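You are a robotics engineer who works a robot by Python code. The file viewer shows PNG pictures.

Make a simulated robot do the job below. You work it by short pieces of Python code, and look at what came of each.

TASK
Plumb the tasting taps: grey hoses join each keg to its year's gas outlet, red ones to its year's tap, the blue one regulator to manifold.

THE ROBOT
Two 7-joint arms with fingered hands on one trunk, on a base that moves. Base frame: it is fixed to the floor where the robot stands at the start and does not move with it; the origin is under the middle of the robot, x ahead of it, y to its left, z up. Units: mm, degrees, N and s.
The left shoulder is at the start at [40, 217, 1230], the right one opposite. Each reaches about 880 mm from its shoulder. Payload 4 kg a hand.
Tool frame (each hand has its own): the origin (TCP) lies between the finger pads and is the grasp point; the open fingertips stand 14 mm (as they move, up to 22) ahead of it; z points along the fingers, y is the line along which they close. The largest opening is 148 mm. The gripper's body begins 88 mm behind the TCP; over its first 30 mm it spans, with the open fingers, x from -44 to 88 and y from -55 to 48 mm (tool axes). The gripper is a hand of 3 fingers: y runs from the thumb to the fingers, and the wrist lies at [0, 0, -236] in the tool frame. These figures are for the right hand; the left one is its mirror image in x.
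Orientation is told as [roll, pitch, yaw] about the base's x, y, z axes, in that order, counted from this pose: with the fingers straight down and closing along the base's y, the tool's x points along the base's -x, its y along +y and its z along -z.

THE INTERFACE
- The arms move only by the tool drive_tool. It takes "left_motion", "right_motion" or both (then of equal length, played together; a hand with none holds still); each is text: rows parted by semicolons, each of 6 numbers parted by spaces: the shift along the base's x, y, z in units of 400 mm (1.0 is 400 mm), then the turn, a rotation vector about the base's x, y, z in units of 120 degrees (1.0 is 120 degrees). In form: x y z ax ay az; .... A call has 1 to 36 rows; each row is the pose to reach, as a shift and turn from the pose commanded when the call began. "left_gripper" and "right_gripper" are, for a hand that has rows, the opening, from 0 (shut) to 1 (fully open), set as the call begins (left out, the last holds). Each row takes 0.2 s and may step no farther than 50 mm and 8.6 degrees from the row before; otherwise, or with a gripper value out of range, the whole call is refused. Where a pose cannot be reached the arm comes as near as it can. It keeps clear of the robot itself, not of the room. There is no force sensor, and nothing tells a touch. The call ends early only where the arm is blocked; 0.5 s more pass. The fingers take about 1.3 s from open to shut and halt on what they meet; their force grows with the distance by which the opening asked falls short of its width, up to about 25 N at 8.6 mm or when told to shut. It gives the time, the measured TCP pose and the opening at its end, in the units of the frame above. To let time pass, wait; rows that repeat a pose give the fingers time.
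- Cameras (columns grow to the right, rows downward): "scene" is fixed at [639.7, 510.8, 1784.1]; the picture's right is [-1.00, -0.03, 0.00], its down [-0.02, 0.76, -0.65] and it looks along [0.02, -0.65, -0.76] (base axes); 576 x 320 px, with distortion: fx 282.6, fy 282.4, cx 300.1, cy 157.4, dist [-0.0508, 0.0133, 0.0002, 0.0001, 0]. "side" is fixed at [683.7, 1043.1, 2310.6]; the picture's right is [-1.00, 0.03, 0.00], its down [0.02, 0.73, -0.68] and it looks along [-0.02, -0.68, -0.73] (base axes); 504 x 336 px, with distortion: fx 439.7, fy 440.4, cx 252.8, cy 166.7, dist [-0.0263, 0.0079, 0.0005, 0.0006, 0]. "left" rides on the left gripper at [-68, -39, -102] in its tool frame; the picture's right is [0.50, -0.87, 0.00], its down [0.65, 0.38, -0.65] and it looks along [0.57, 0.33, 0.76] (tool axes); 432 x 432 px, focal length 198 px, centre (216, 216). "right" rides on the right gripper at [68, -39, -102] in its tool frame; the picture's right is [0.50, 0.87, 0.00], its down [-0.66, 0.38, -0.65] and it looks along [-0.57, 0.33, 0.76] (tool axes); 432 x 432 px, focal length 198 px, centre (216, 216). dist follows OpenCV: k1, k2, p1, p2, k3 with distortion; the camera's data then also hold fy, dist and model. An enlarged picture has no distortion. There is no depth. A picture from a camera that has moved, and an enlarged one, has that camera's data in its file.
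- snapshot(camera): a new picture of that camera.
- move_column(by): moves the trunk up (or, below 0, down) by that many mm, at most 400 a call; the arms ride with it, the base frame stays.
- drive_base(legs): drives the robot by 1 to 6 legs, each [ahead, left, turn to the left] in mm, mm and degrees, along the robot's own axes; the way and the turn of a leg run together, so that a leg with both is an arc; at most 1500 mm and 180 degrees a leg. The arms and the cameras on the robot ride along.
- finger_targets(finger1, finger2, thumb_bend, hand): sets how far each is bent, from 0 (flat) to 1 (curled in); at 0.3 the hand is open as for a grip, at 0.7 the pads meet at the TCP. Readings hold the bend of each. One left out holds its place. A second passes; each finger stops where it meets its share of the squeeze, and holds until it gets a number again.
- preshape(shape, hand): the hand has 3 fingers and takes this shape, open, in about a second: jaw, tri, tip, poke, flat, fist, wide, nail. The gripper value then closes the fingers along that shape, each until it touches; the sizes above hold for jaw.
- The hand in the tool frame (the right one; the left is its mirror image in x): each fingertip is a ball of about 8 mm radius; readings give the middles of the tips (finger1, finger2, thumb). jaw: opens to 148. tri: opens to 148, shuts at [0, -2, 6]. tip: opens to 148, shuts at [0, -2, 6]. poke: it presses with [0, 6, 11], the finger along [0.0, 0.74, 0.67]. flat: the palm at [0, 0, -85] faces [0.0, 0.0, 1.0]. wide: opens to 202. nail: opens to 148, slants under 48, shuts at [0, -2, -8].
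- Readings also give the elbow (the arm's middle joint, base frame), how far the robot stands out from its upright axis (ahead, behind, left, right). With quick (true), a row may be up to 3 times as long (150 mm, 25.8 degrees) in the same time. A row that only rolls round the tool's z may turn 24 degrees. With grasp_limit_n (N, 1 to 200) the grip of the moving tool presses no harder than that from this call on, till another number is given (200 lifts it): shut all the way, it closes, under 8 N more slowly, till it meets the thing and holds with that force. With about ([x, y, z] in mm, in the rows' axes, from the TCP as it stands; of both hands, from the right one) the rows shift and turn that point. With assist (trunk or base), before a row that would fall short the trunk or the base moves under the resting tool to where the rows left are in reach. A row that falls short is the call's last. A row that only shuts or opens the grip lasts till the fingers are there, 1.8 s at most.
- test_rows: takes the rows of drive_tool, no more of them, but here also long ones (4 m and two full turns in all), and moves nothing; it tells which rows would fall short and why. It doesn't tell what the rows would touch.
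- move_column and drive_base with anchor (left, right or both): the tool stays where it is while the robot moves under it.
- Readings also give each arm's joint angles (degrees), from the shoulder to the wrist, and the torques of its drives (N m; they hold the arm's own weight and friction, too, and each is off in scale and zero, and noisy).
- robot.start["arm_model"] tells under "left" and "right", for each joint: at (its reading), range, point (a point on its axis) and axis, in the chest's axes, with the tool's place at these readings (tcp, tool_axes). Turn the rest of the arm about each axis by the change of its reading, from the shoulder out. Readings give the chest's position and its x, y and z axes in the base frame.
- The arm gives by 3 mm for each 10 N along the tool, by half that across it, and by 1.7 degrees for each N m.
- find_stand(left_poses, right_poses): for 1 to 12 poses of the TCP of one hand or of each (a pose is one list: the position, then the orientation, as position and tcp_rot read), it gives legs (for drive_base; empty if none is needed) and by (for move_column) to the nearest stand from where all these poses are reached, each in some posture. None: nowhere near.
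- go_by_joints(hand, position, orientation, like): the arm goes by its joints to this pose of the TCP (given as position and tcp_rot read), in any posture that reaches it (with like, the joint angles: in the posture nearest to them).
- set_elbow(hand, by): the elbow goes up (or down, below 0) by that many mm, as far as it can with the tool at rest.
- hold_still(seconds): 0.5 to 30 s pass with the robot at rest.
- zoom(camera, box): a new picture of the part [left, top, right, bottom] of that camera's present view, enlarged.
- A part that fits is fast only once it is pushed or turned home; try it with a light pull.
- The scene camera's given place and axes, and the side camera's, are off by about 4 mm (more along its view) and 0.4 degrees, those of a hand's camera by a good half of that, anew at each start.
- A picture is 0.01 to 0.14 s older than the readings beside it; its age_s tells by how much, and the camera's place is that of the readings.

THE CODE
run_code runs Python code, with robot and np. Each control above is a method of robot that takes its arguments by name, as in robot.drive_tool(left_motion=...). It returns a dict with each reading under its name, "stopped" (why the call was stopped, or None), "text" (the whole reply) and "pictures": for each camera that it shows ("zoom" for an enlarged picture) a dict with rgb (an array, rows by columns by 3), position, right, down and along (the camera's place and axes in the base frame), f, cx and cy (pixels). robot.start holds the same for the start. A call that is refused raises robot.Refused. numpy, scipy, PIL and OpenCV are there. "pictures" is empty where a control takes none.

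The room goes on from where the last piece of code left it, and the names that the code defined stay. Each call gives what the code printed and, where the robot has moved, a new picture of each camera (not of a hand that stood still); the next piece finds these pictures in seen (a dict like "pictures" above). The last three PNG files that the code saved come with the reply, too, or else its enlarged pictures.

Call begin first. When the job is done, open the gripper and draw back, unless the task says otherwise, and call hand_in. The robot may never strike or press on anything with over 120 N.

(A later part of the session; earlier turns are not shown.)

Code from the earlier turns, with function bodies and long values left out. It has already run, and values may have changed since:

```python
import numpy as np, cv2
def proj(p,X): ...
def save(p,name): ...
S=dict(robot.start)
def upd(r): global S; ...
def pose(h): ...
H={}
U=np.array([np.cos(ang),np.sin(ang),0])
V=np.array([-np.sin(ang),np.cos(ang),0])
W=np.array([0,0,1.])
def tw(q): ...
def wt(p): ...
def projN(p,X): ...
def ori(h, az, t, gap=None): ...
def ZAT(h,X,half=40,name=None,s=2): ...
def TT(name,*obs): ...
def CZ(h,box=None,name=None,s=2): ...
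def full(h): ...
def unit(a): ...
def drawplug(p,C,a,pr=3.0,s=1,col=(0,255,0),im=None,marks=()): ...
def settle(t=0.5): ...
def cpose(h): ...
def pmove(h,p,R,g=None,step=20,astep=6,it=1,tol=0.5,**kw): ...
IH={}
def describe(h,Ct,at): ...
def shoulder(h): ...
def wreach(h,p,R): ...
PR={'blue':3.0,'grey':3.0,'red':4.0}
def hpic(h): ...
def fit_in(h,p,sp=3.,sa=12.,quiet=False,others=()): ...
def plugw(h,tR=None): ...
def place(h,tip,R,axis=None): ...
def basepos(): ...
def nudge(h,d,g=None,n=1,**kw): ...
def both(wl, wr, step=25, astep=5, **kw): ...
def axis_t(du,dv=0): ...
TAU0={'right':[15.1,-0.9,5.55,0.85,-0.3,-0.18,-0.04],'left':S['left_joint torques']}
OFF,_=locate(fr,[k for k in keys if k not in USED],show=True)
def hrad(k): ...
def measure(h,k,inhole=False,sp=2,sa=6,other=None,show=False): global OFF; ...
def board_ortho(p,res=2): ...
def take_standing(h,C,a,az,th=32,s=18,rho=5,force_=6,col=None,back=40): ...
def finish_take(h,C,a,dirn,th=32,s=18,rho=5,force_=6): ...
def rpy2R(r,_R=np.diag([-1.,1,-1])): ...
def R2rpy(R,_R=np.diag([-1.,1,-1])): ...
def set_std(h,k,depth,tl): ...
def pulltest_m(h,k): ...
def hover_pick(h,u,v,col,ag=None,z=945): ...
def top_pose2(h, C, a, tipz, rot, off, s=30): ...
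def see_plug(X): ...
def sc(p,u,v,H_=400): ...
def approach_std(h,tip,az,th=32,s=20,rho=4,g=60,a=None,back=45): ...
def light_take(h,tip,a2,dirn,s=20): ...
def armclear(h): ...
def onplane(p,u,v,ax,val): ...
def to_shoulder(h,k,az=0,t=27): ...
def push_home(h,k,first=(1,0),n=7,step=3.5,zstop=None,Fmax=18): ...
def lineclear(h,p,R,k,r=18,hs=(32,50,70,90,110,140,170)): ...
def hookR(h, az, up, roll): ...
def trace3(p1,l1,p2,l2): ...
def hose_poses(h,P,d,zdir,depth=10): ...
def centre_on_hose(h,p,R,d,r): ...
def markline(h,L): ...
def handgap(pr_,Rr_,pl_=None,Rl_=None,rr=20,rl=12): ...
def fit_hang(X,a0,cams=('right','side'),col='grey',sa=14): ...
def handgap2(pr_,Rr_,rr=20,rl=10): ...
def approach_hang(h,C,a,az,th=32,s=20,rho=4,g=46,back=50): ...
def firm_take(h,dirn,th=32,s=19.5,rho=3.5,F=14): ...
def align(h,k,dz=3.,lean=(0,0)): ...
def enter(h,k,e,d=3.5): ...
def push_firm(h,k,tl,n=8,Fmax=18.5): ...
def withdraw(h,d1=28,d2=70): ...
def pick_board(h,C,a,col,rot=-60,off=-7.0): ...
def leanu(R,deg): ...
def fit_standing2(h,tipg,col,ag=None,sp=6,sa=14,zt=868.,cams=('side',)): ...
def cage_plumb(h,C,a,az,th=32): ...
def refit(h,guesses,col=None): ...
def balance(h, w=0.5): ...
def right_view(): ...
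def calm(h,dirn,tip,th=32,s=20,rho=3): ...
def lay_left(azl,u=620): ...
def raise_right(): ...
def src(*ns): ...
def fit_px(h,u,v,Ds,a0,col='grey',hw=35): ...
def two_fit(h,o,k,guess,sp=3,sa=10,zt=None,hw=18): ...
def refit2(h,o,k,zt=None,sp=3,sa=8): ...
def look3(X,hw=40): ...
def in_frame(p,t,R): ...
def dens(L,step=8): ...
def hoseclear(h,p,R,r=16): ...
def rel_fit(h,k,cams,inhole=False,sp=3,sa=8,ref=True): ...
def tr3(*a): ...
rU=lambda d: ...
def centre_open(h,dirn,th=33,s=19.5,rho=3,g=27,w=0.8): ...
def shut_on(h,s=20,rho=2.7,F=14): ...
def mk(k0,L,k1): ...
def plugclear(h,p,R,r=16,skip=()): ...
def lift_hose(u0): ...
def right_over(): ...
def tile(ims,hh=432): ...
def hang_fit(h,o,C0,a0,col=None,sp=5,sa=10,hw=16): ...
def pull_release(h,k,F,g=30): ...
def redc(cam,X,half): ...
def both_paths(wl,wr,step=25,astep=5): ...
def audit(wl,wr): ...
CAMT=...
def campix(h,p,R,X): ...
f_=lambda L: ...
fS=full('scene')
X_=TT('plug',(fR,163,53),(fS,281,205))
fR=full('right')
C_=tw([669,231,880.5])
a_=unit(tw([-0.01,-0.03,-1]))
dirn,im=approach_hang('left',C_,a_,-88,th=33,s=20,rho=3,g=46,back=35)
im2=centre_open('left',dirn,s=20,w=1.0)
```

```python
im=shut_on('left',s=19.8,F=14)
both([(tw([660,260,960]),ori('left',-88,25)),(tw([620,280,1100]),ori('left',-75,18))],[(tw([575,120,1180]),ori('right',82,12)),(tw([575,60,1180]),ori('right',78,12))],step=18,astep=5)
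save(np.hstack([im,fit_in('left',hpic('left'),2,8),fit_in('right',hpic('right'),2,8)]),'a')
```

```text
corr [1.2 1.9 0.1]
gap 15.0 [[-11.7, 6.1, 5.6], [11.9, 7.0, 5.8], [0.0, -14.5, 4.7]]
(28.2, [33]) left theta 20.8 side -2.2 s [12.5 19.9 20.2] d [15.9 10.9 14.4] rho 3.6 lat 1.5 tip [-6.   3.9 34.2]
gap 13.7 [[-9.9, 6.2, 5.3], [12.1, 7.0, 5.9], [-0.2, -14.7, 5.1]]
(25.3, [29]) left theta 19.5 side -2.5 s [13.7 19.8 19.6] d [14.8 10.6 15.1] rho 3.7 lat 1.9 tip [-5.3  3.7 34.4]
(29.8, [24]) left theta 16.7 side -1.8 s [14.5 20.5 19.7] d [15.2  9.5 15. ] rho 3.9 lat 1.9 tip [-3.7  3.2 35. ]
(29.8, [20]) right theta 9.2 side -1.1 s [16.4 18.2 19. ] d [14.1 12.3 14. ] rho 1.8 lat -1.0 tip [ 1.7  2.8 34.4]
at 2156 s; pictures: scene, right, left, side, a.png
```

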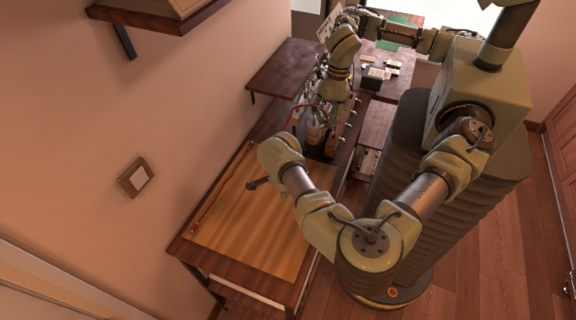

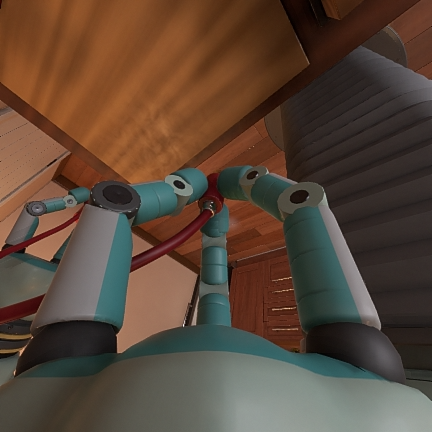

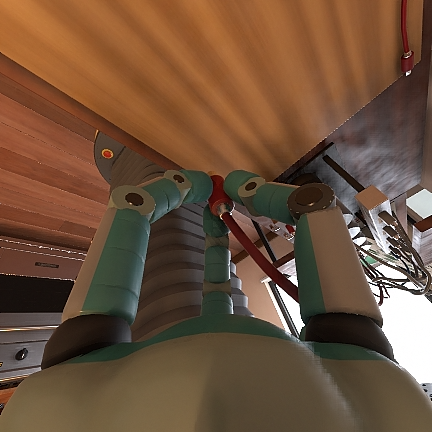

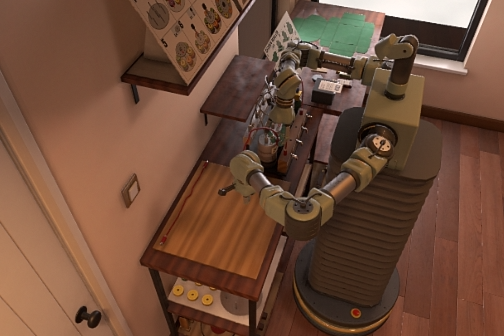

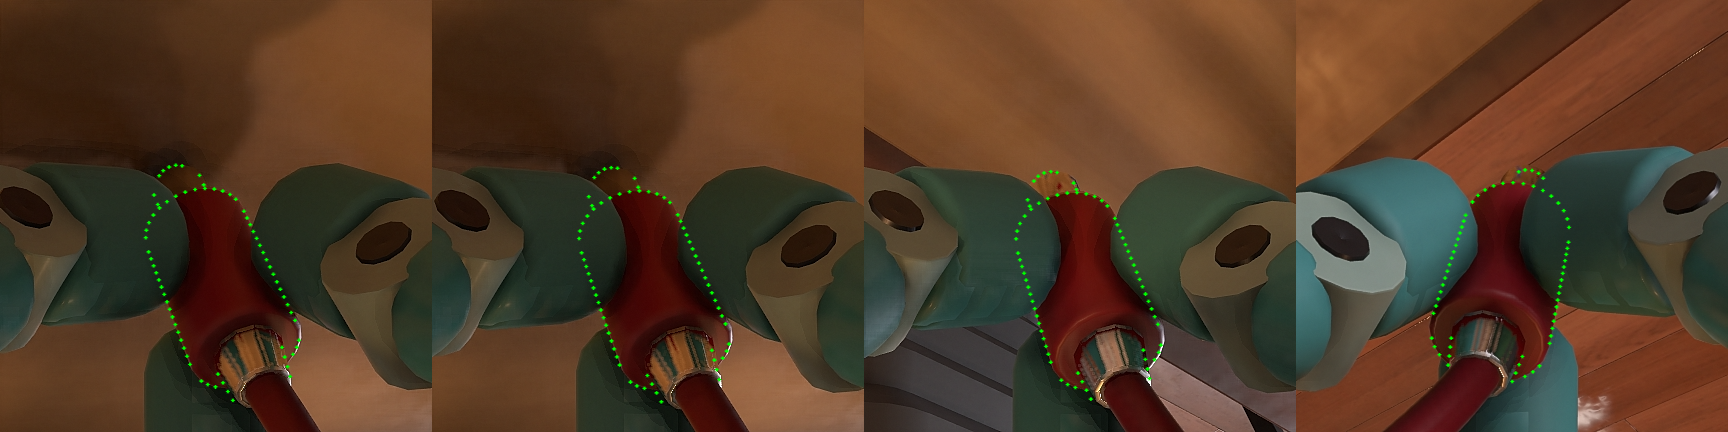

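```python
both([(tw([610,270,1230]),ori('left',-65,15))],[(tw([575,50,1240]),ori('right',72,8))],step=22,astep=5)
r_=upd(robot.drive_base(legs=[[-56,-20,1]]));print(r_['stopped'],basepos())
print(wt(pose('left')[0]).round(),wt(pose('right')[0]).round(),wt(shoulder('left')).round(),wt(shoulder('right')).round())
for az_ in (-55,-45,-35,-25):
  p_,R_=place('left',H['K0w']+W*14,ori('left',az_,17),axis_t(0))
  for da_ in (-60,-45,-30,-15):
    d_=tw([np.cos(np.radians(da_)),np.sin(np.radians(da_)),0]);P_=[p_-d_*s_+W*s_*0.12 for s_ in np.arange(0,121,10)]
    hc=[hoseclear('left',p,R_) for p in P_]
    print(az_,da_,min((plugclear('left',p,R_) for p in P_),key=lambda x:x[1]),{k:min(x[k] for x in hc) for k in hc[0] if min(x[k] for x in hc)<10},'start',hc[-1]['RB'],round(wreach('left',p_,R_)),round(wreach('left',P_[-1],R_)))
```

```text
None (array([127.17329568, -55.36788659]), -19.7)
[ 550.  258. 1230.] [ 519.   37. 1239.] [ 169.  164. 1334.] [ 172. -270. 1335.]
-55 -60 ('K0g', 2.6) {'RB': 1, 'M2K0': -10} start 51 511 416
-55 -45 ('K0g', 5.7) {'RB': -9, 'M2K0': -10} start 42 511 399
-55 -30 ('K0g', 8.6) {'RB': -12, 'M2K0': -8} start 34 511 391
-55 -15 ('K0g', 8.6) {'RB': -6, 'M2K0': -8} start 16 511 393
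-45 -60 ('K0g', 2.2) {'RB': -1, 'M2K0': -9} start 46 505 408
-45 -45 ('K0g', 4.7) {'RB': -8, 'M2K0': -7} start 38 505 391
-45 -30 ('K0g', 10.3) {'RB': -9, 'M2K0': -7} start 31 505 384
-45 -15 ('K0g', 13.1) {'RB': -4, 'M2K0': -8} start 19 505 387
-35 -60 ('K0g', 2.2) {'RB': -5, 'M2K0': -8, 'M1K2': 9} start 42 500 402
-35 -45 ('K0g', 4.3) {'RB': -9, 'M2K0': -9, 'M1K2': 9} start 32 500 386
-35 -30 ('K0g', 9.2) {'RB': -12, 'M2K0': -10, 'M1K2': 9} start 28 500 380
-35 -15 ('K0g', 13.4) {'RB': -5, 'M2K0': -9, 'M1K2': 9} start 22 500 384
-25 -60 ('K0g', 2.2) {'RB': -8, 'M2K0': -11, 'M1K2': 4} start 40 499 398
-25 -45 ('K0g', 4.4) {'RB': -8, 'M2K0': -7, 'M1K2': 4} start 27 499 383
-25 -30 ('K0g', 8.2) {'RB': -9, 'M2K0': -8, 'M1K2': 4} start 24 499 378
-25 -15 ('K0g', 12.2) {'RB': -8, 'M2K0': -7, 'M1K2': 4} start 25 499 383
at 2161 s; pictures: scene, right, left, side
```

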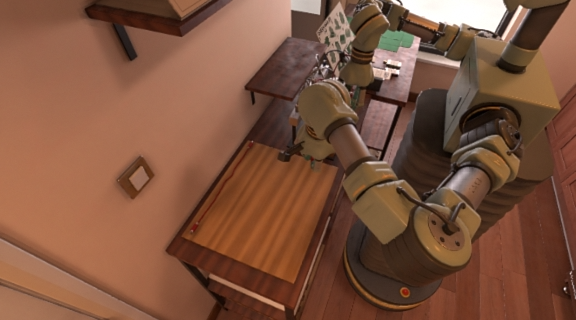

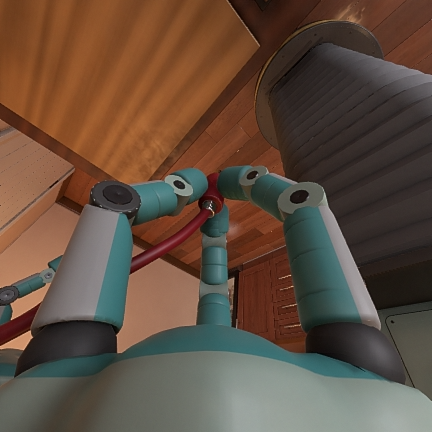

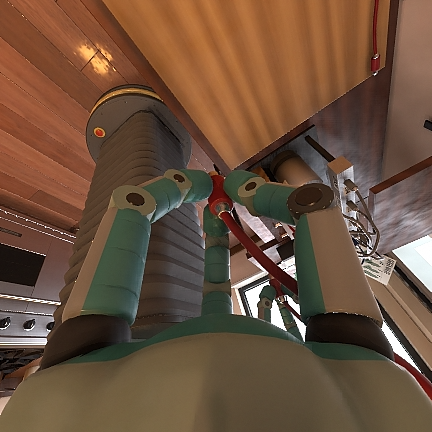

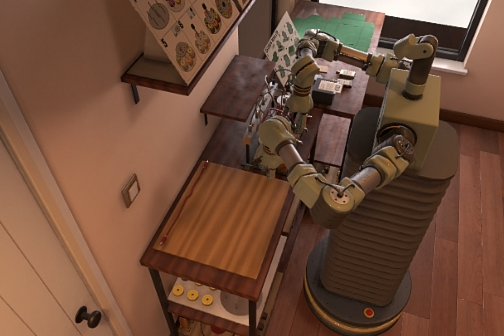

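```python
p_,R_=place('left',H['K0w']+W*14,ori('left',-48,17),axis_t(0))
dd_=lambda a:tw([np.cos(np.radians(a)),np.sin(np.radians(a)),0])
WL=[(tw([585,-20,1235]),ori('left',-55,16)),(p_-100*dd_(-48)+W*25,R_),(p_-48*dd_(-35)+W*10,R_),(p_,R_)]
WR=[(tw([520,-240,1225]),ori('right',60,10)),(tw([515,-250,1165]),ori('right',58,14)),(tw([515,-290,1135]),ori('right',56,20)),(tw([520,-310,1115]),ori('right',55,28))]
audit(WL,WR);print(campix('right',*WR[-1],H['K0w']),[wt(w[0]).round() for w in WL])
```

```text
left hose {'B': 297, 'RB': -10, 'K3M0': 27, 'M3K1': 25, 'M2K0': -10, 'M1K2': 13, 'RC': 155} env ('keg0', 29.9) plug ('K0g', 10.3) reach 386 506
right hose {'B': 120, 'RB': 96, 'K3M0': 113, 'M3K1': 122, 'M2K0': 149, 'M1K2': 123, 'RC': 93} env ('keg2', 124.2) plug ('K2w', 127.2) reach 311 442
gap 142 dist 224 243
(array([131.6326446 , 165.70544482]), array([ 528.10323179, -416.58947611, 1186.56829756]), np.float64(367.14947082787774)) [array([ 585.,  -20., 1235.]), array([ 592.,  -44., 1084.]), array([ 619.,  -90., 1069.]), array([ 659., -118., 1059.])]
at 2161 s; pictures: none, as the robot has not moved
```

```python
both(WL[:2],WR[:2],step=20,astep=5);settle(0.5)
ZAT('scene',tw([620,-150,1130]),40,'a',s=2);CZ('right',[0,60,260,320],'b',s=2)
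```

```text
at 2169 s; pictures: scene, right, left, side, a.png, b.png
```

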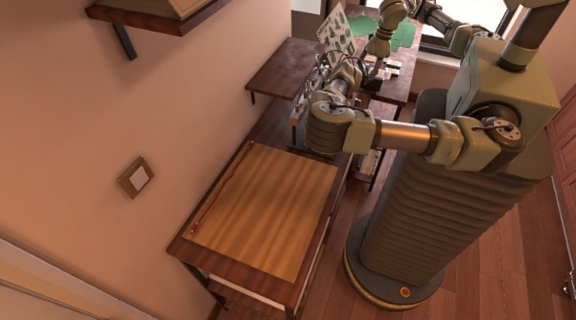

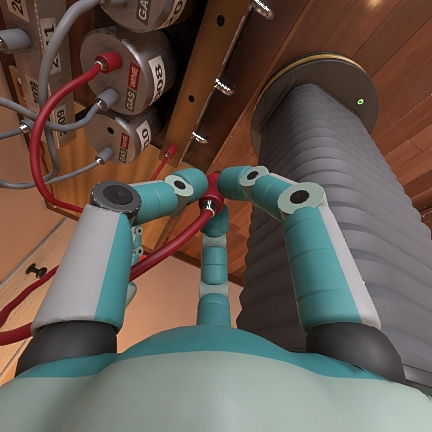

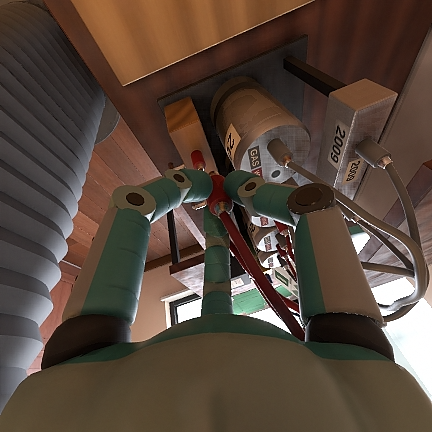

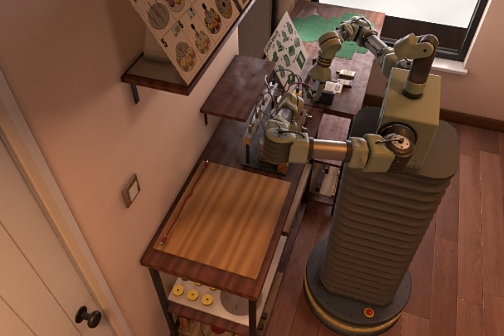

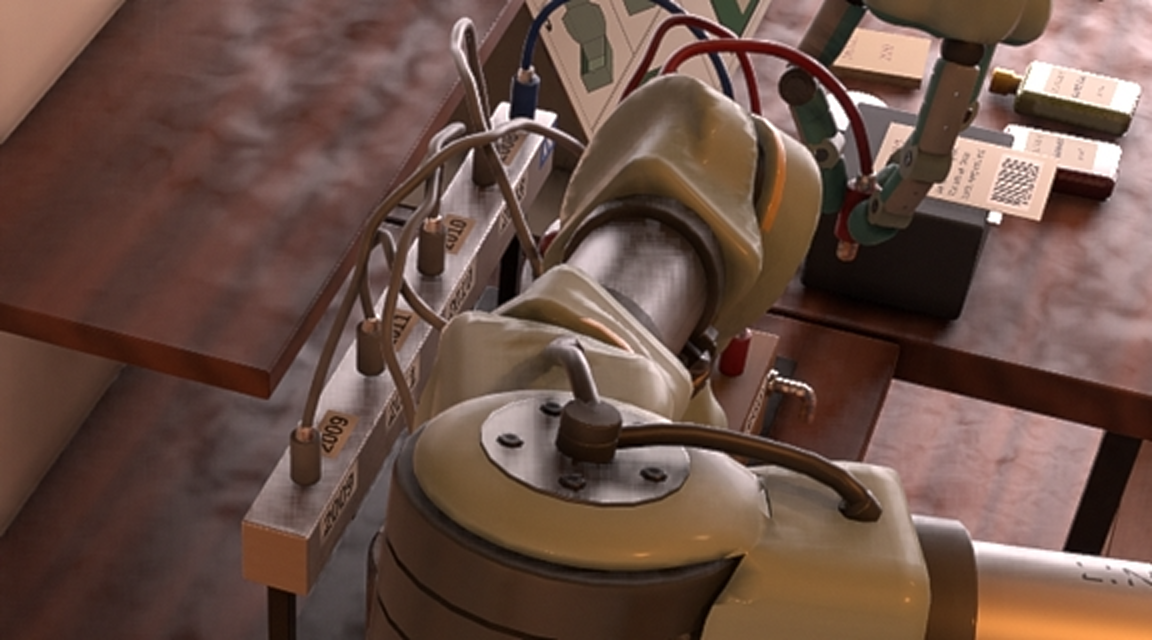

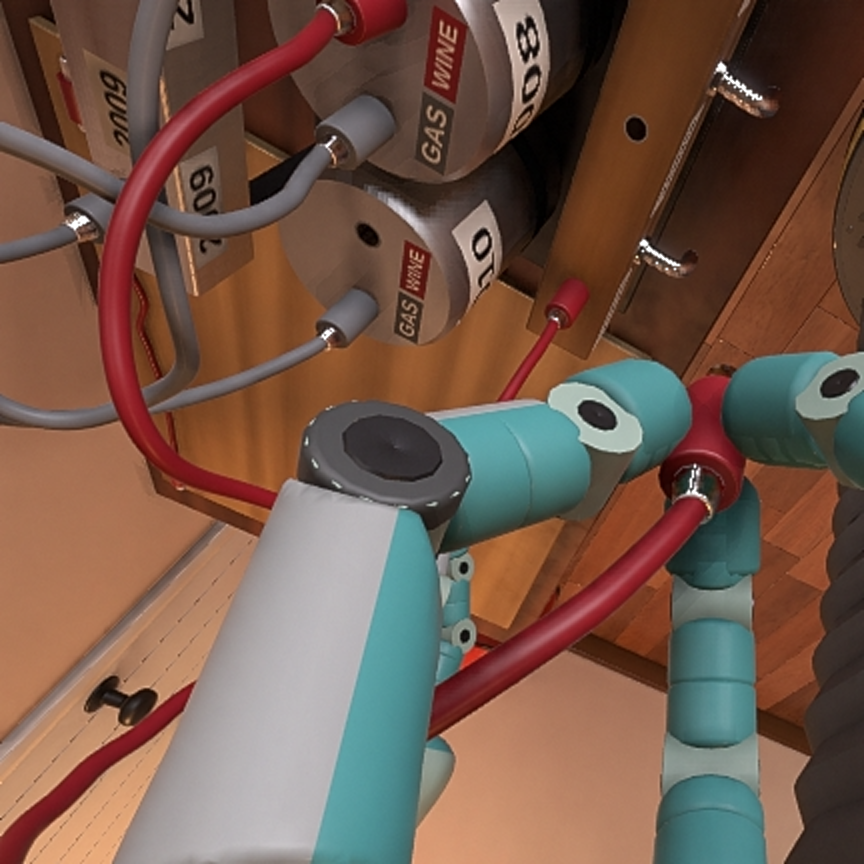

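```python
WR2=[(tw([510,-262,1155]),ori('right',59,20)),(tw([515,-275,1140]),ori('right',60,26))]
audit(WL[2:],WR2);print(campix('right',*WR2[-1],H['K0w']))
both(WL[2:],WR2,step=12,astep=5);settle(0.5)
TAU0['left']=S['left_joint torques']
e,tl,im=measure('left','K0w',other='right',show=True);save(im,'a')
```

```text
left hose {'B': 297, 'RB': -9, 'K3M0': 27, 'M3K1': 25, 'M2K0': -10, 'M1K2': 13, 'RC': 155} env ('keg0', 29.9) plug ('K0g', 10.3) reach 425 505
right hose {'B': 149, 'RB': 116, 'K3M0': 127, 'M3K1': 126, 'M2K0': 151, 'M1K2': 124, 'RC': 117} env ('keg2', 147.0) plug ('K2g', 144.9) reach 305 313
gap 137 dist 221 228
(array([126.30544347, 132.65799091]), array([ 533.63630898, -378.27094748, 1214.40967273]), np.float64(350.6662429009535))
{'K0w': [0.7, -1.0]}
{'K0w': [0.8, -0.0], 'T2': [0.8, -0.5], 'T1': [1.0, -0.3]}
t 2172 (41.0, [18, 4]) tip-hole [ 0.2 -1.1 11. ] tilt [ 3.2 -2.8] off [ 0.7 -0.6  0.4] 1 True tcp [ 657.5 -117.7 1056. ] F [0. 0. 0.]
left theta 12.7 side -2.6 s [16.9 20.4 19.5] d [16.   8.9 15.2] rho 3.6 lat 2.0 tip [-2.4  2.  35.7]
at 2173 s; pictures: scene, right, left, side, a.png
```

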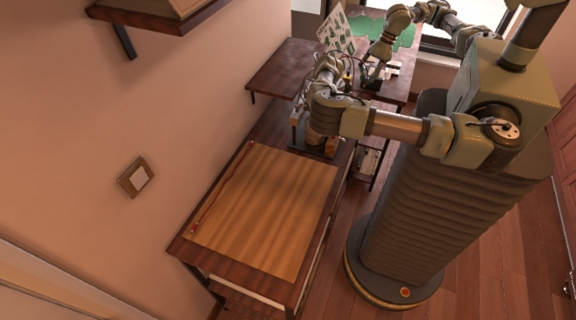

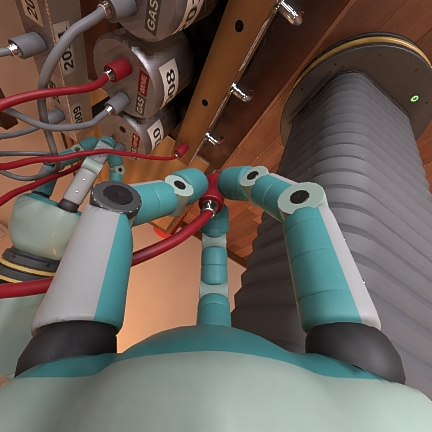

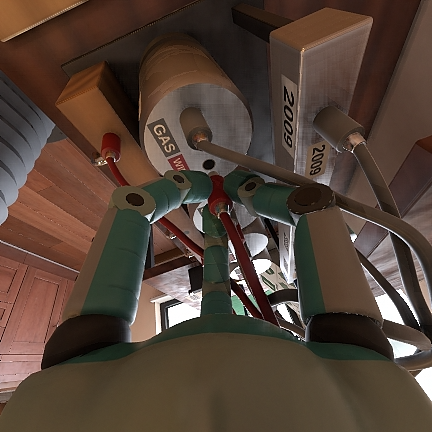

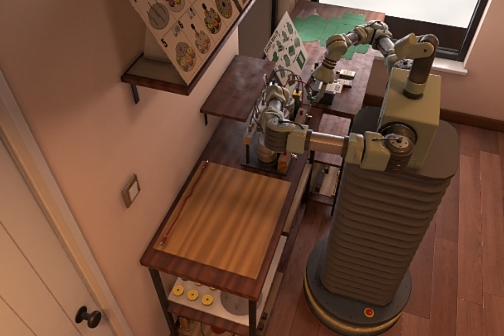

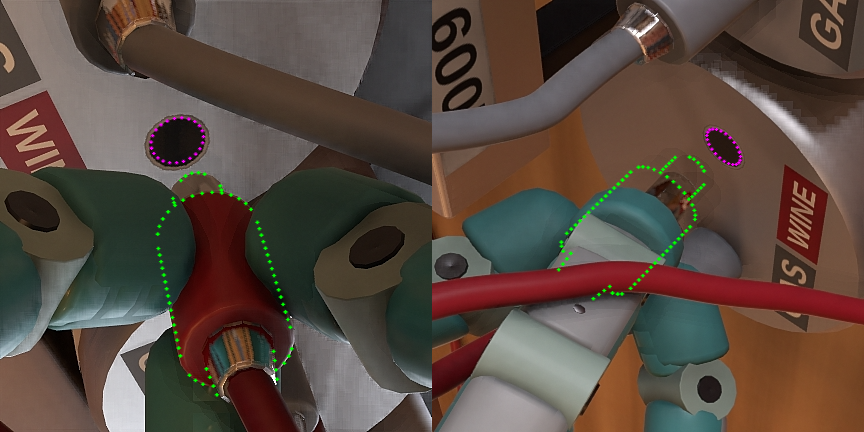

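```python
q1=ZAT('right',H['K0w']+W*16,18,None,s=2);tip_,ax_=plugw('left',cpose('left'))
save(np.hstack([q1['rgb'],drawplug(q1,tip_-12*ax_,ax_,PR['red'])]),'a')
e,tl,im=measure('left','K0w');save(im,'b');print(wt(cpose('left')[0]),wt(pose('left')[0]))
```

```text
t 2172 (38.0, [20]) tip-hole [ 0.4 -0.3 11.8] tilt [ 3.4 -3.1] off [ 0.5 -0.7  0.5] 1 True tcp [ 657.6 -117.6 1055.9] F [0. 0. 0.]
left theta 12.3 side -2.6 s [16.  19.4 18.5] d [15.2  9.7 14.8] rho 2.9 lat 1.4 tip [-2.8  1.7 34.7]
[ 658.15665112 -118.33763716 1056.40948559] [ 658.15287274 -118.33677452 1056.41      ]
at 2173 s; pictures: a.png, b.png
```

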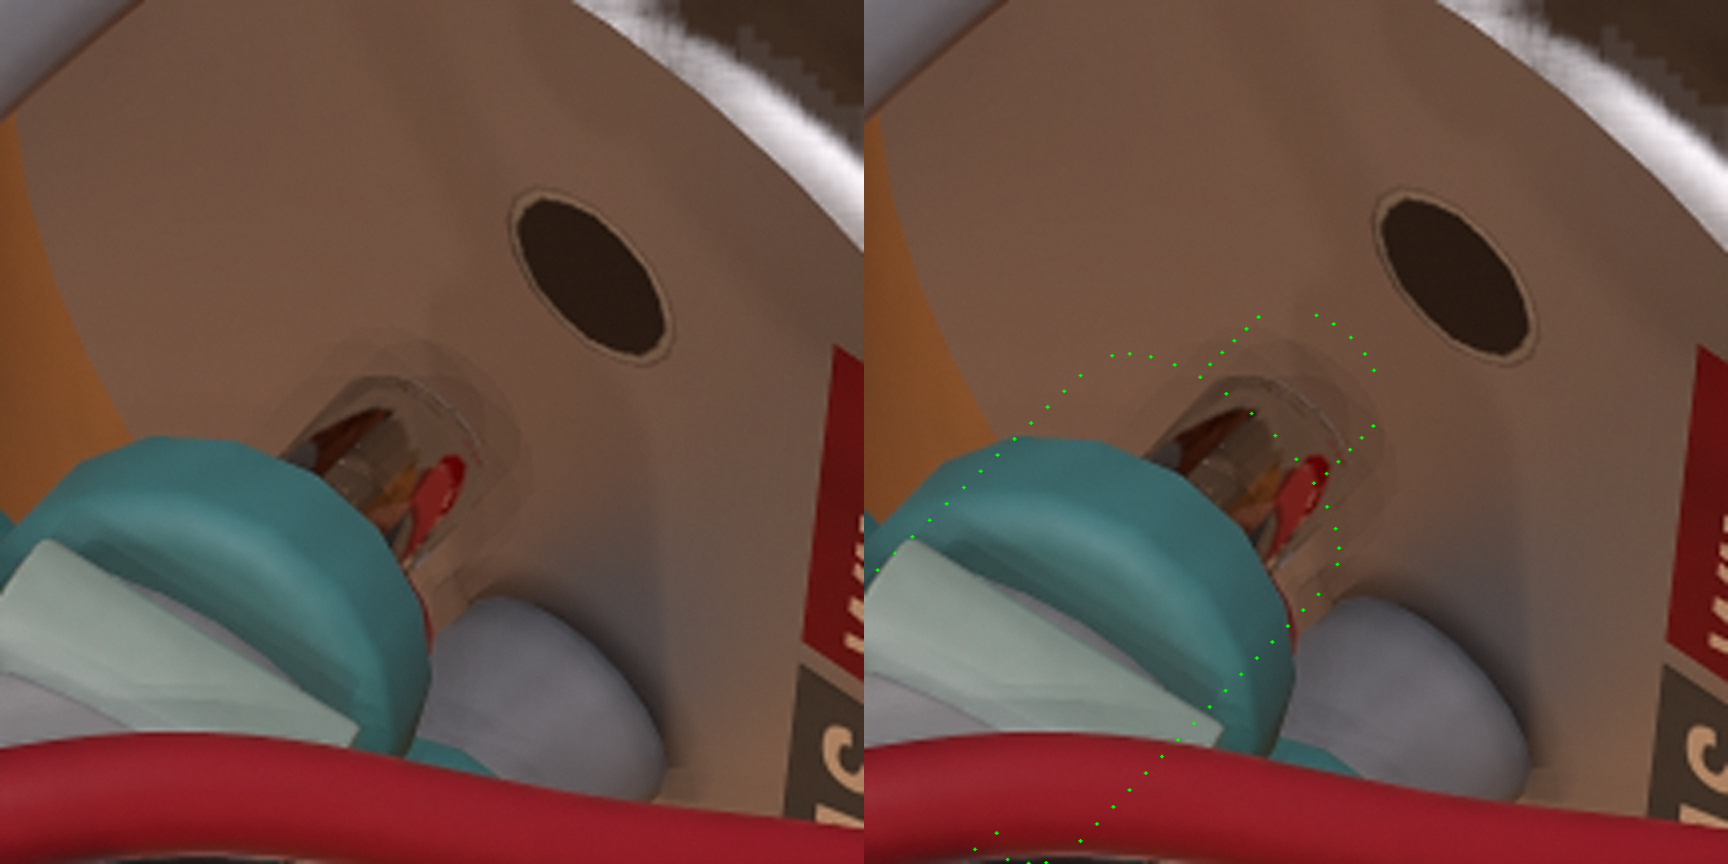

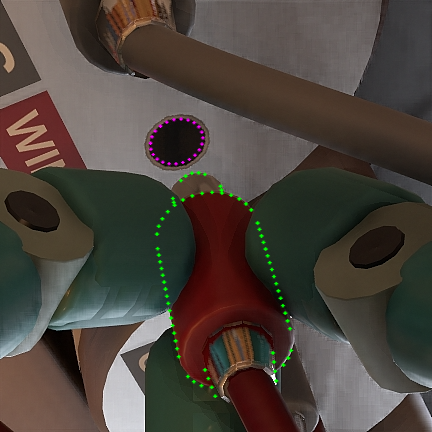

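```python
q2=ZAT('right',H['K0w']+W*30,34,None,s=2);i2=q2['rgb'].copy();tL,RL=cpose('left')
for x in S['left_fingertips']:
    X=tL+RL@np.array(x);u=proj(q2,X);r=8*q2['f']/np.linalg.norm(X-q2['position']);cv2.circle(i2,(int(u[0]),int(u[1])),int(r),(255,255,0),1)
q2b=dict(q2);q2b['rgb']=i2;i2=drawplug(q2b,H['K0g'],-W,PR['grey'])
q3=CZ('left',[80,60,380,260],None,s=2);q3b=dict(q3)
for k_,c_ in (('K0g','grey'),('T0','red'),('M0','grey')):q3b['rgb']=drawplug(q3b,H[k_],-W,PR[c_])
save(i2,'a');save(q3b['rgb'],'b');print(S['left_joint angles'],S['right_joint angles'])
```

```text
[92.2, 10.4, -102.7, 90.2, -116.2, 73.3, 73.5] [74.2, 69.5, -66.8, 137.3, -117.2, 88.3, 41.7]
at 2173 s; pictures: a.png, b.png
```

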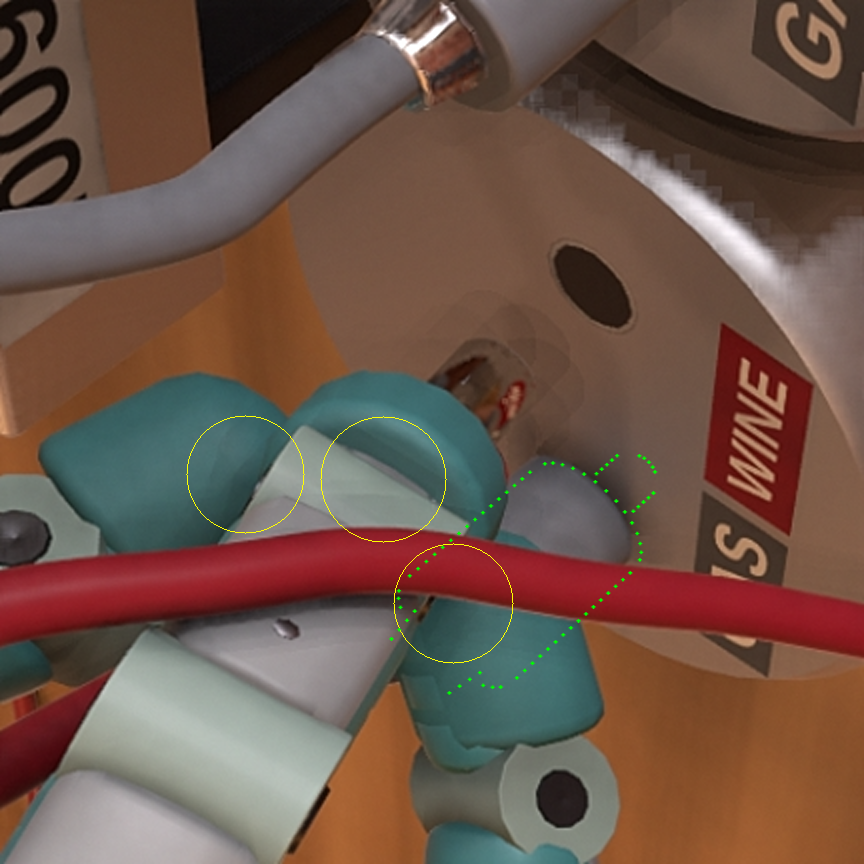

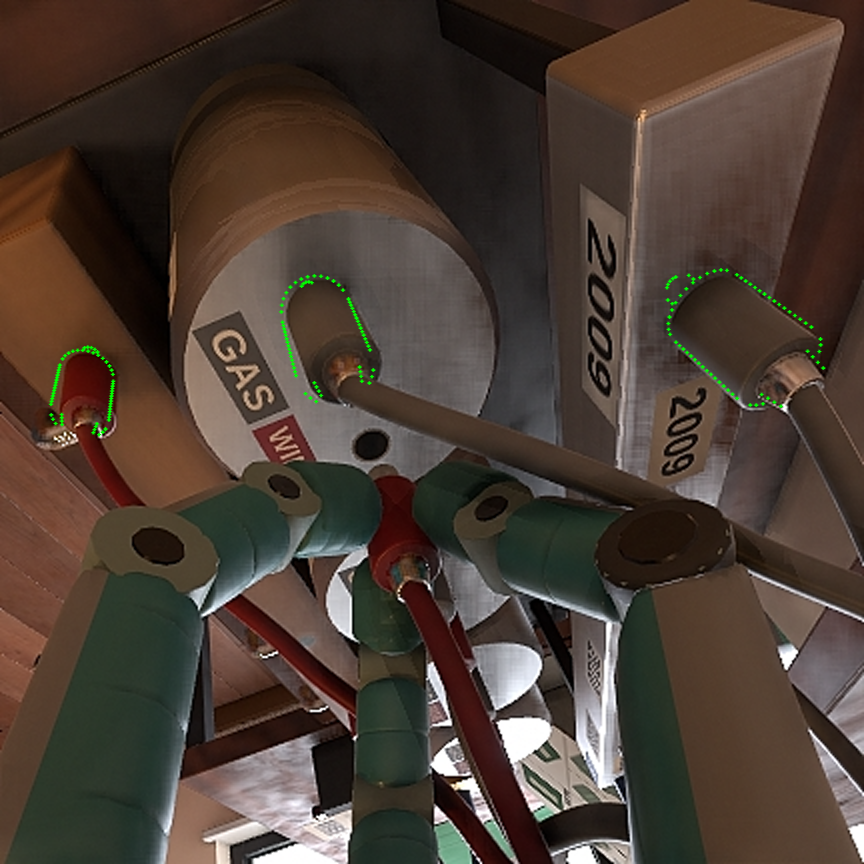

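```python
e,tl,im=measure('left','K0w')
tL,RL=cpose('left');Ct,at=IH['left'];cam_=CAMT['left'][0];rayt=unit(Ct+12*at-cam_)
for k_ in (0,1,2,3,4):
    C2=Ct-k_*rayt;tip_=tL+RL@(C2+12*at);print(k_,proj(q1,tip_).round(),wt(tip_-H['K0w']-OFF).round(1),end=' ');describe('left',C2,at)
print(proj(q1,H['K0w']).round(),PR)
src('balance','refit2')
```

```text
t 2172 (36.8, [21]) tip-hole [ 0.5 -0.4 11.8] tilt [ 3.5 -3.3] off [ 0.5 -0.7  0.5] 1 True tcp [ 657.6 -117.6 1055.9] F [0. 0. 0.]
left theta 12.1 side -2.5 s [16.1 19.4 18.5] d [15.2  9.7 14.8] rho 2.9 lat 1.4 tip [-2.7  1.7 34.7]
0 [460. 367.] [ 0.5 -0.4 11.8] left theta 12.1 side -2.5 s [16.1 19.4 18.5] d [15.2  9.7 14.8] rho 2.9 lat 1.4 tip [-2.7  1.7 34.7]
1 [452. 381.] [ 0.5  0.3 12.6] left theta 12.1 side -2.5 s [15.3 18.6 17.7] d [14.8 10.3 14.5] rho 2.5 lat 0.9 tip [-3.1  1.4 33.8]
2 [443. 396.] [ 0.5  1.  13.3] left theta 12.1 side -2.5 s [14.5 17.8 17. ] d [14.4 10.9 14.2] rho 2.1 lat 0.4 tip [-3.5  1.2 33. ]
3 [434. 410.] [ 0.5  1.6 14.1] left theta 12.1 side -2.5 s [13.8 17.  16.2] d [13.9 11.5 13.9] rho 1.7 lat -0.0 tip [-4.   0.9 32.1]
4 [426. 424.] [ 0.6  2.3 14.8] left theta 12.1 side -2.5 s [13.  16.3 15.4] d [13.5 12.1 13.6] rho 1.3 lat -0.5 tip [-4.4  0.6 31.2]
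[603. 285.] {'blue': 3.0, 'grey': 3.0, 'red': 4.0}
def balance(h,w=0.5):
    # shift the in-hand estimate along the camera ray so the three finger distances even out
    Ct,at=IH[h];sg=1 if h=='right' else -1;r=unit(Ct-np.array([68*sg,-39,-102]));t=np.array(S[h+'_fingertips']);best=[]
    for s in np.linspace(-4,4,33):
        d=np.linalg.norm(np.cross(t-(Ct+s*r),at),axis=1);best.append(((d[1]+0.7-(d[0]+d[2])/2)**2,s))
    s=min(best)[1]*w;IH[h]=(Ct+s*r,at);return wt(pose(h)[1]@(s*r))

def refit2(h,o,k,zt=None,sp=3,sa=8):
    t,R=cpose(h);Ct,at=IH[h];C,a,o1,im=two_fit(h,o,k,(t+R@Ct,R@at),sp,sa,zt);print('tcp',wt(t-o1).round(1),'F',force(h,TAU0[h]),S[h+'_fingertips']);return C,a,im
at 2173 s; pictures: 3746_zoom.png, 3747_zoom.png
```

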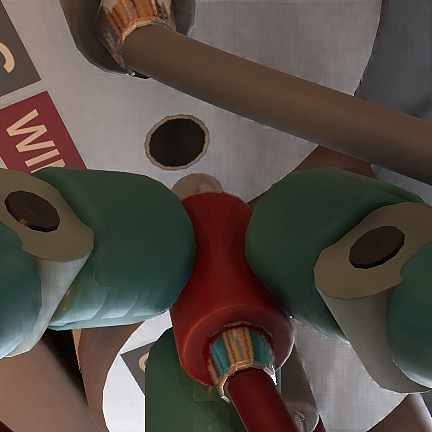

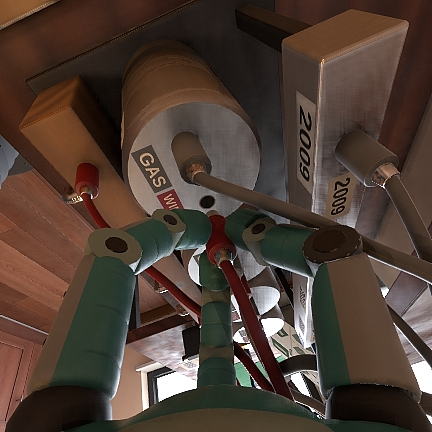

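```python
def mbal(h,k,w=0.9,**kw):
    e,tl,im=measure(h,k,**kw);d=balance(h,w);e=e+d;print('  balanced',e.round(1),d.round(1));return e,tl,im
def outview(o,h,k,half=18):
    q=ZAT(o,H[k]+W*12,half,None,s=1);tip,ax=plugw(h,cpose(h));im=drawplug(q,tip-12*ax,ax,PR['red']);ph=np.linspace(0,2*np.pi,24)[:-1]
    for u in projN(q,H[k]+hrad(k)*(np.cos(ph)[:,None]*U+np.sin(ph)[:,None]*V)):cv2.circle(im,(int(u[0]*8),int(u[1]*8)),8,(255,0,255),-1,cv2.LINE_AA,3)
    return im
IH['left']=(Ct-3.7*rayt,at)
t_,R_=cpose('left');p_,R_=place('left',H['K0w']+OFF+W*3+U*0.4,R_,axis_t(0));print(plugclear('left',p_-W*15,R_));pmove('left',p_,R_,step=6,astep=3,it=0)
e,tl,im=mbal('left','K0w');save(cv2.resize(np.hstack([im,outview('right','left','K0w')]),None,fx=1.6,fy=1.6),'a')
```

```text
('K0g', 9.0)
t 2174 (32.7, [17]) tip-hole [ 2.1 -0.9  5.6] tilt [-0.7  0.2] off [ 0.3  0.4 -0.3] 1 True tcp [ 661.3 -121.7 1048.1] F [ 0.9 -0.3  2.4]
left theta 12.6 side -1.9 s [14.  17.4 16.7] d [14.3 11.2 13.8] rho 2.1 lat 0.1 tip [-3.7  1.2 32.5]
  balanced [2.2 0.5 7.1] [0.2 1.3 1.5]
at 2174 s; pictures: scene, left, side, a.png
```

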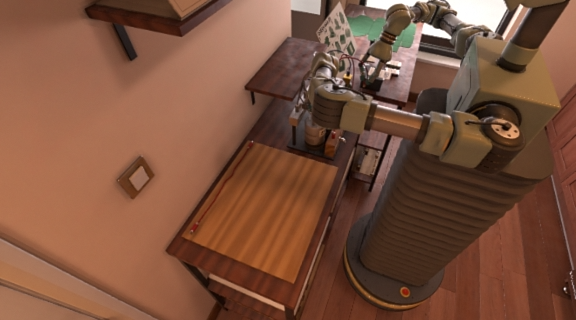

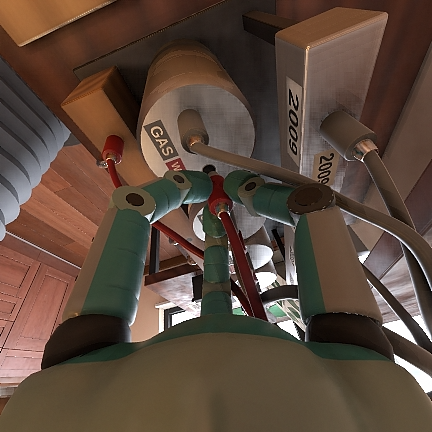

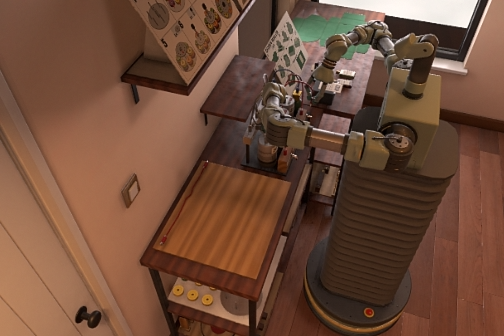

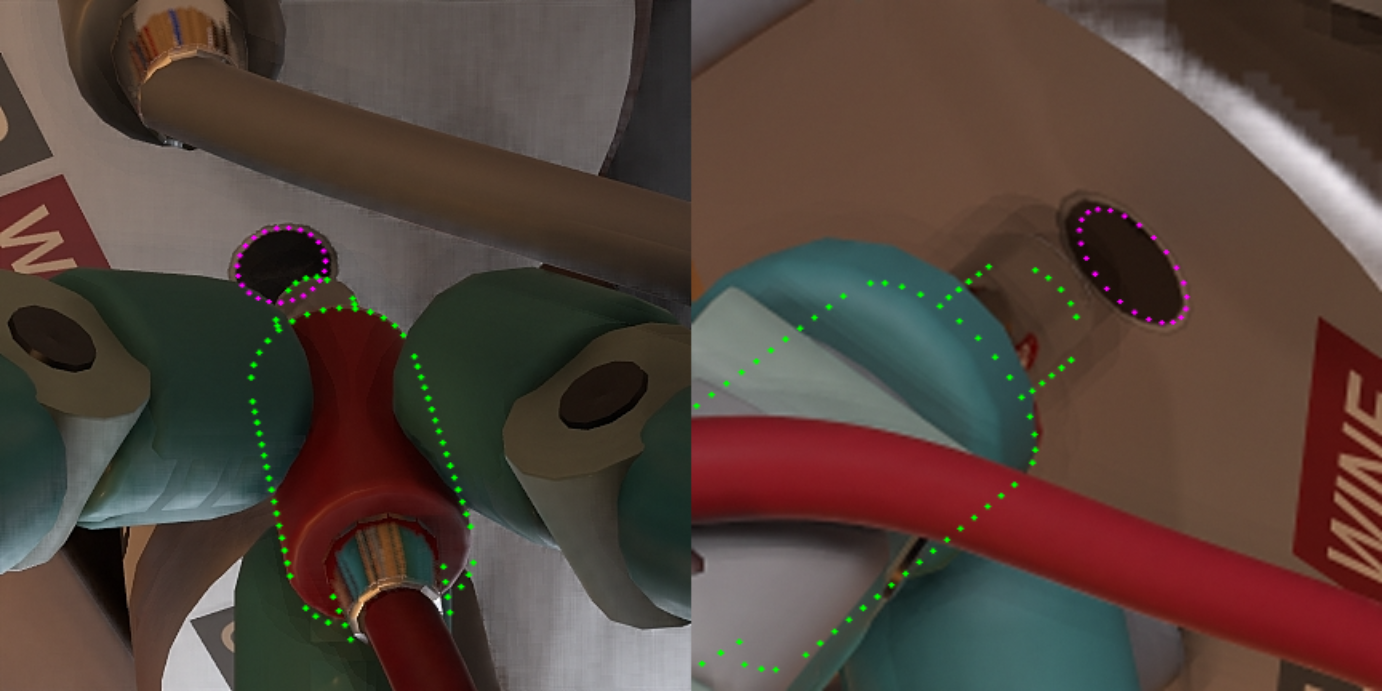

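```python
def outview(o,h,k,half=14):
    q=ZAT(o,H[k]+W*8,half,None,s=1);raw=q['rgb'].copy();lab=cv2.cvtColor(raw,cv2.COLOR_RGB2LAB);lab[...,0]=cv2.createCLAHE(5.0,(4,4)).apply(lab[...,0]);q['rgb']=cv2.cvtColor(lab,cv2.COLOR_LAB2RGB);raw=q['rgb'].copy()
    tip,ax=plugw(h,cpose(h));im=drawplug(q,tip-12*ax,ax,PR['red']);ph=np.linspace(0,2*np.pi,24)[:-1]
    for u in projN(q,H[k]+hrad(k)*(np.cos(ph)[:,None]*U+np.sin(ph)[:,None]*V)):cv2.circle(im,(int(u[0]*8),int(u[1]*8)),8,(255,0,255),-1,cv2.LINE_AA,3)
    return np.hstack([raw,im])
nudge('left',tw([-2.0,0.5,-3.8]),n=2);e,tl,im=measure('left','K0w');save(cv2.resize(np.hstack([im,outview('right','left','K0w')]),None,fx=1.3,fy=1.3),'a')
```

```text
t 2175 (30.8, [17]) tip-hole [-0.2 -3.3  0.5] tilt [-0.5 -3.9] off [0. 0. 0.] 0 False tcp [ 658.9 -122.2 1043.8] F [ 1.7 -2.   1.1]
left theta 9.4 side 0.7 s [15.7 17.5 17.9] d [14.3 11.4 13.7] rho 2.1 lat 0.0 tip [-2.   1.6 33.7]
at 2175 s; pictures: scene, left, side, a.png
```

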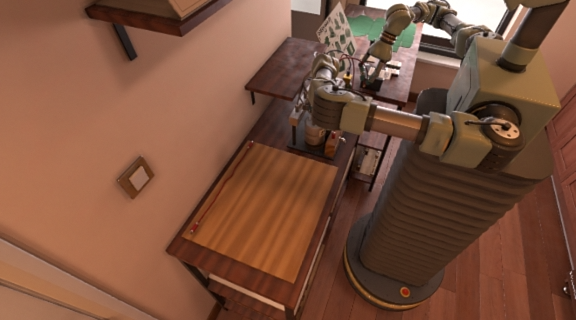

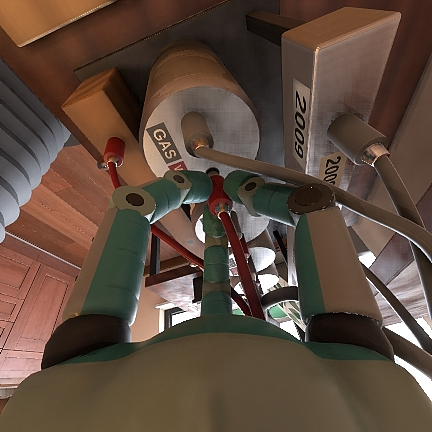

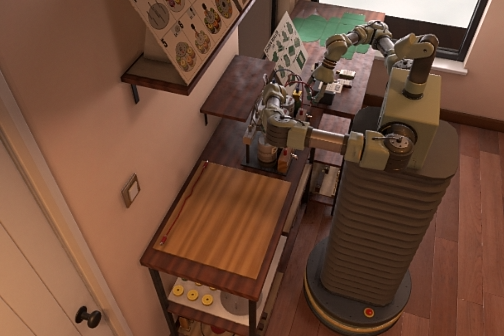

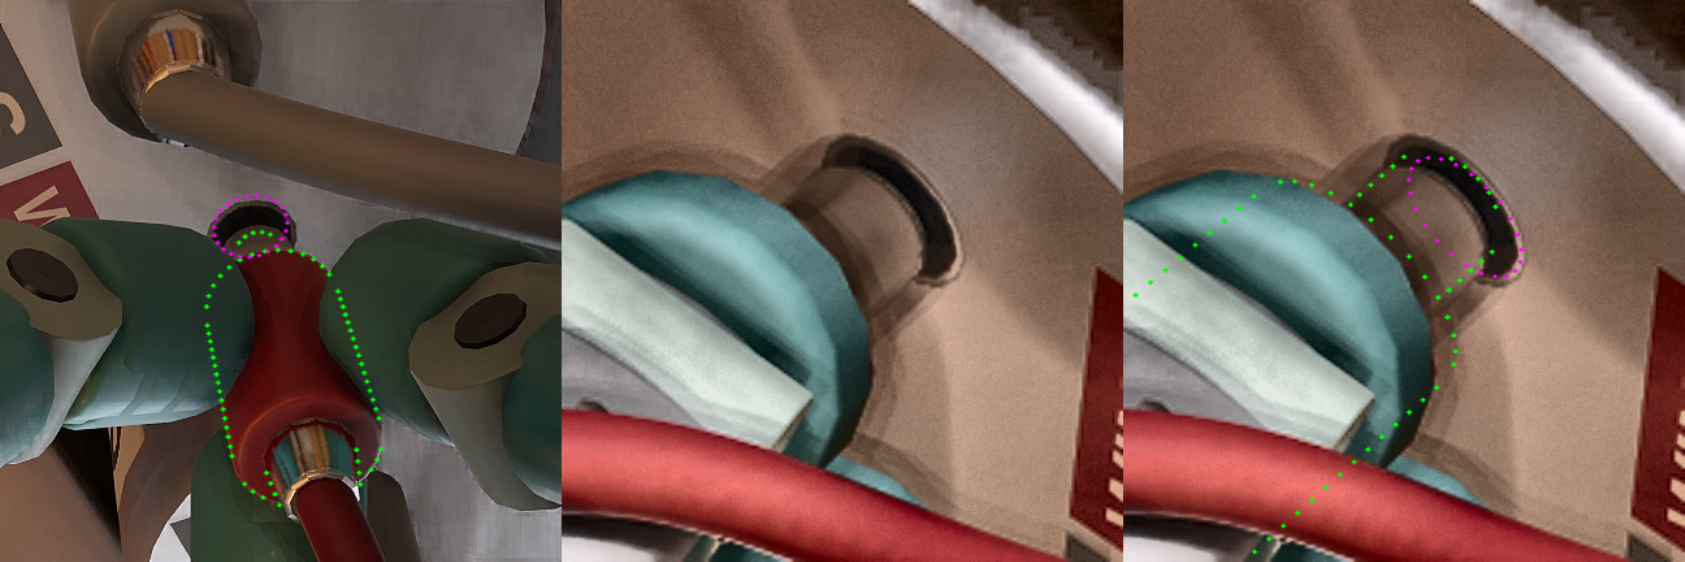

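```python
nudge('left',tw([0,2.0,-0.5]));e,tl,im=measure('left','K0w');save(cv2.resize(np.hstack([im,outview('right','left','K0w')]),None,fx=1.3,fy=1.3),'a')
```

```text
t 2175 (34.2, [18]) tip-hole [ 1.  -0.1 -2.5] tilt [-0.2  0.1] off [0. 0. 0.] 0 False tcp [ 660.2 -119.3 1042.2] F [ 1.9 -2.5  0.7]
left theta 12.0 side -2.2 s [16.3 19.5 18.7] d [15.4  9.7 14.7] rho 3.1 lat 1.4 tip [-2.5  1.7 34.9]
at 2175 s; pictures: scene, side, a.png
```

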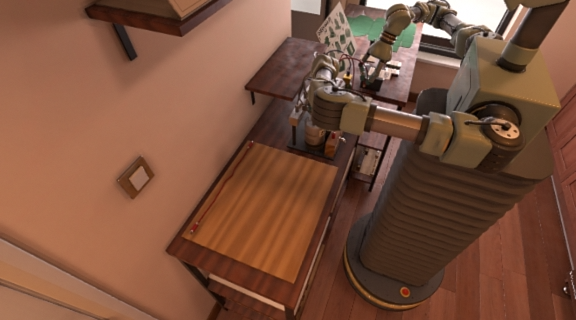

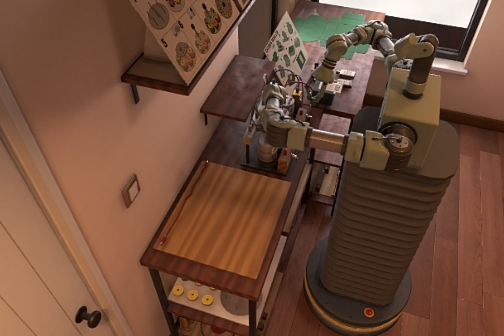

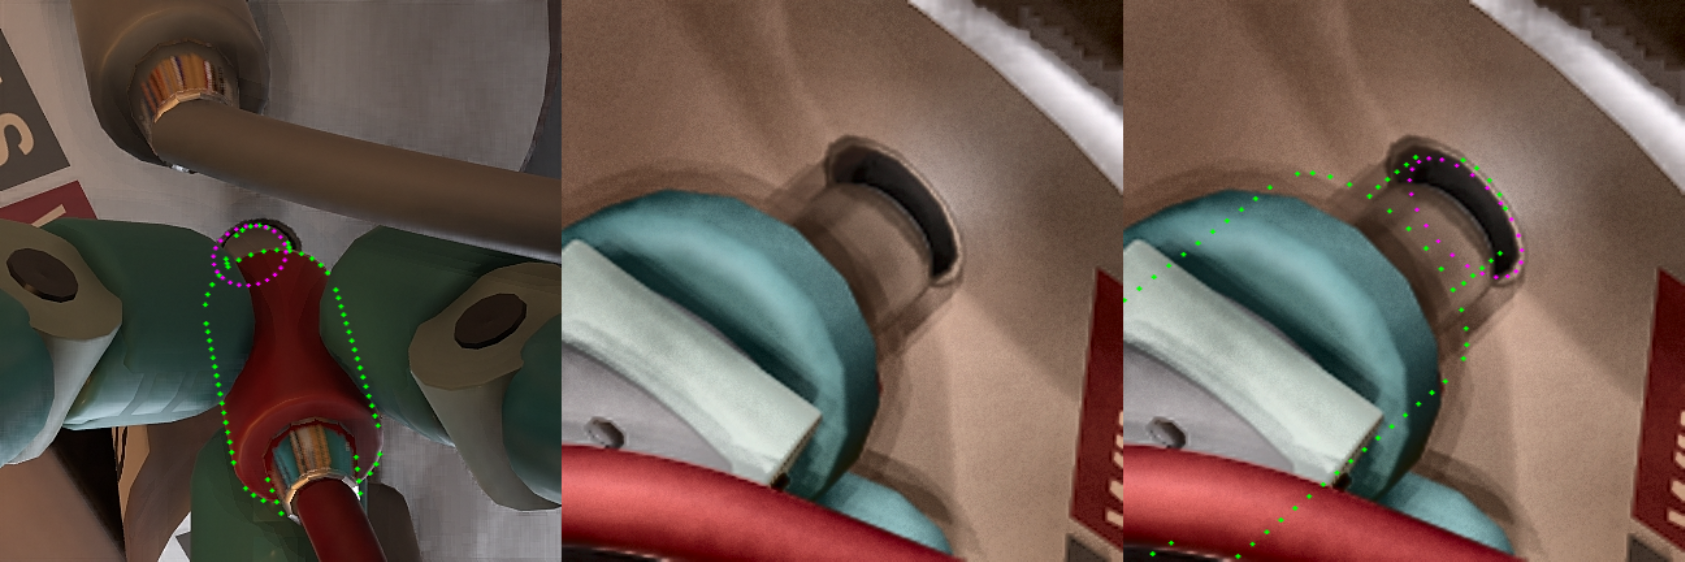

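```python
TAU0['left']=S['left_joint torques']
nudge('left',tw([0,-0.5,-5.0]),n=2);e,tl,im=measure('left','K0w',True);save(cv2.resize(np.hstack([im,outview('right','left','K0w')]),None,fx=1.3,fy=1.3),'a')
```

```text
t 2176 (35.3, [22]) tip-hole [-0.1 -0.2 -6. ] tilt [-0.8 -1.7] off [0. 0. 0.] 0 False tcp [ 659.2 -118.9 1038.1] F [-0.2  1.8  3.9]
left theta 11.2 side -0.5 s [16.  18.6 18.6] d [15.2 10.2 14.4] rho 2.9 lat 1.0 tip [-2.   2.  34.4]
at 2176 s; pictures: scene, left, side, a.png
```

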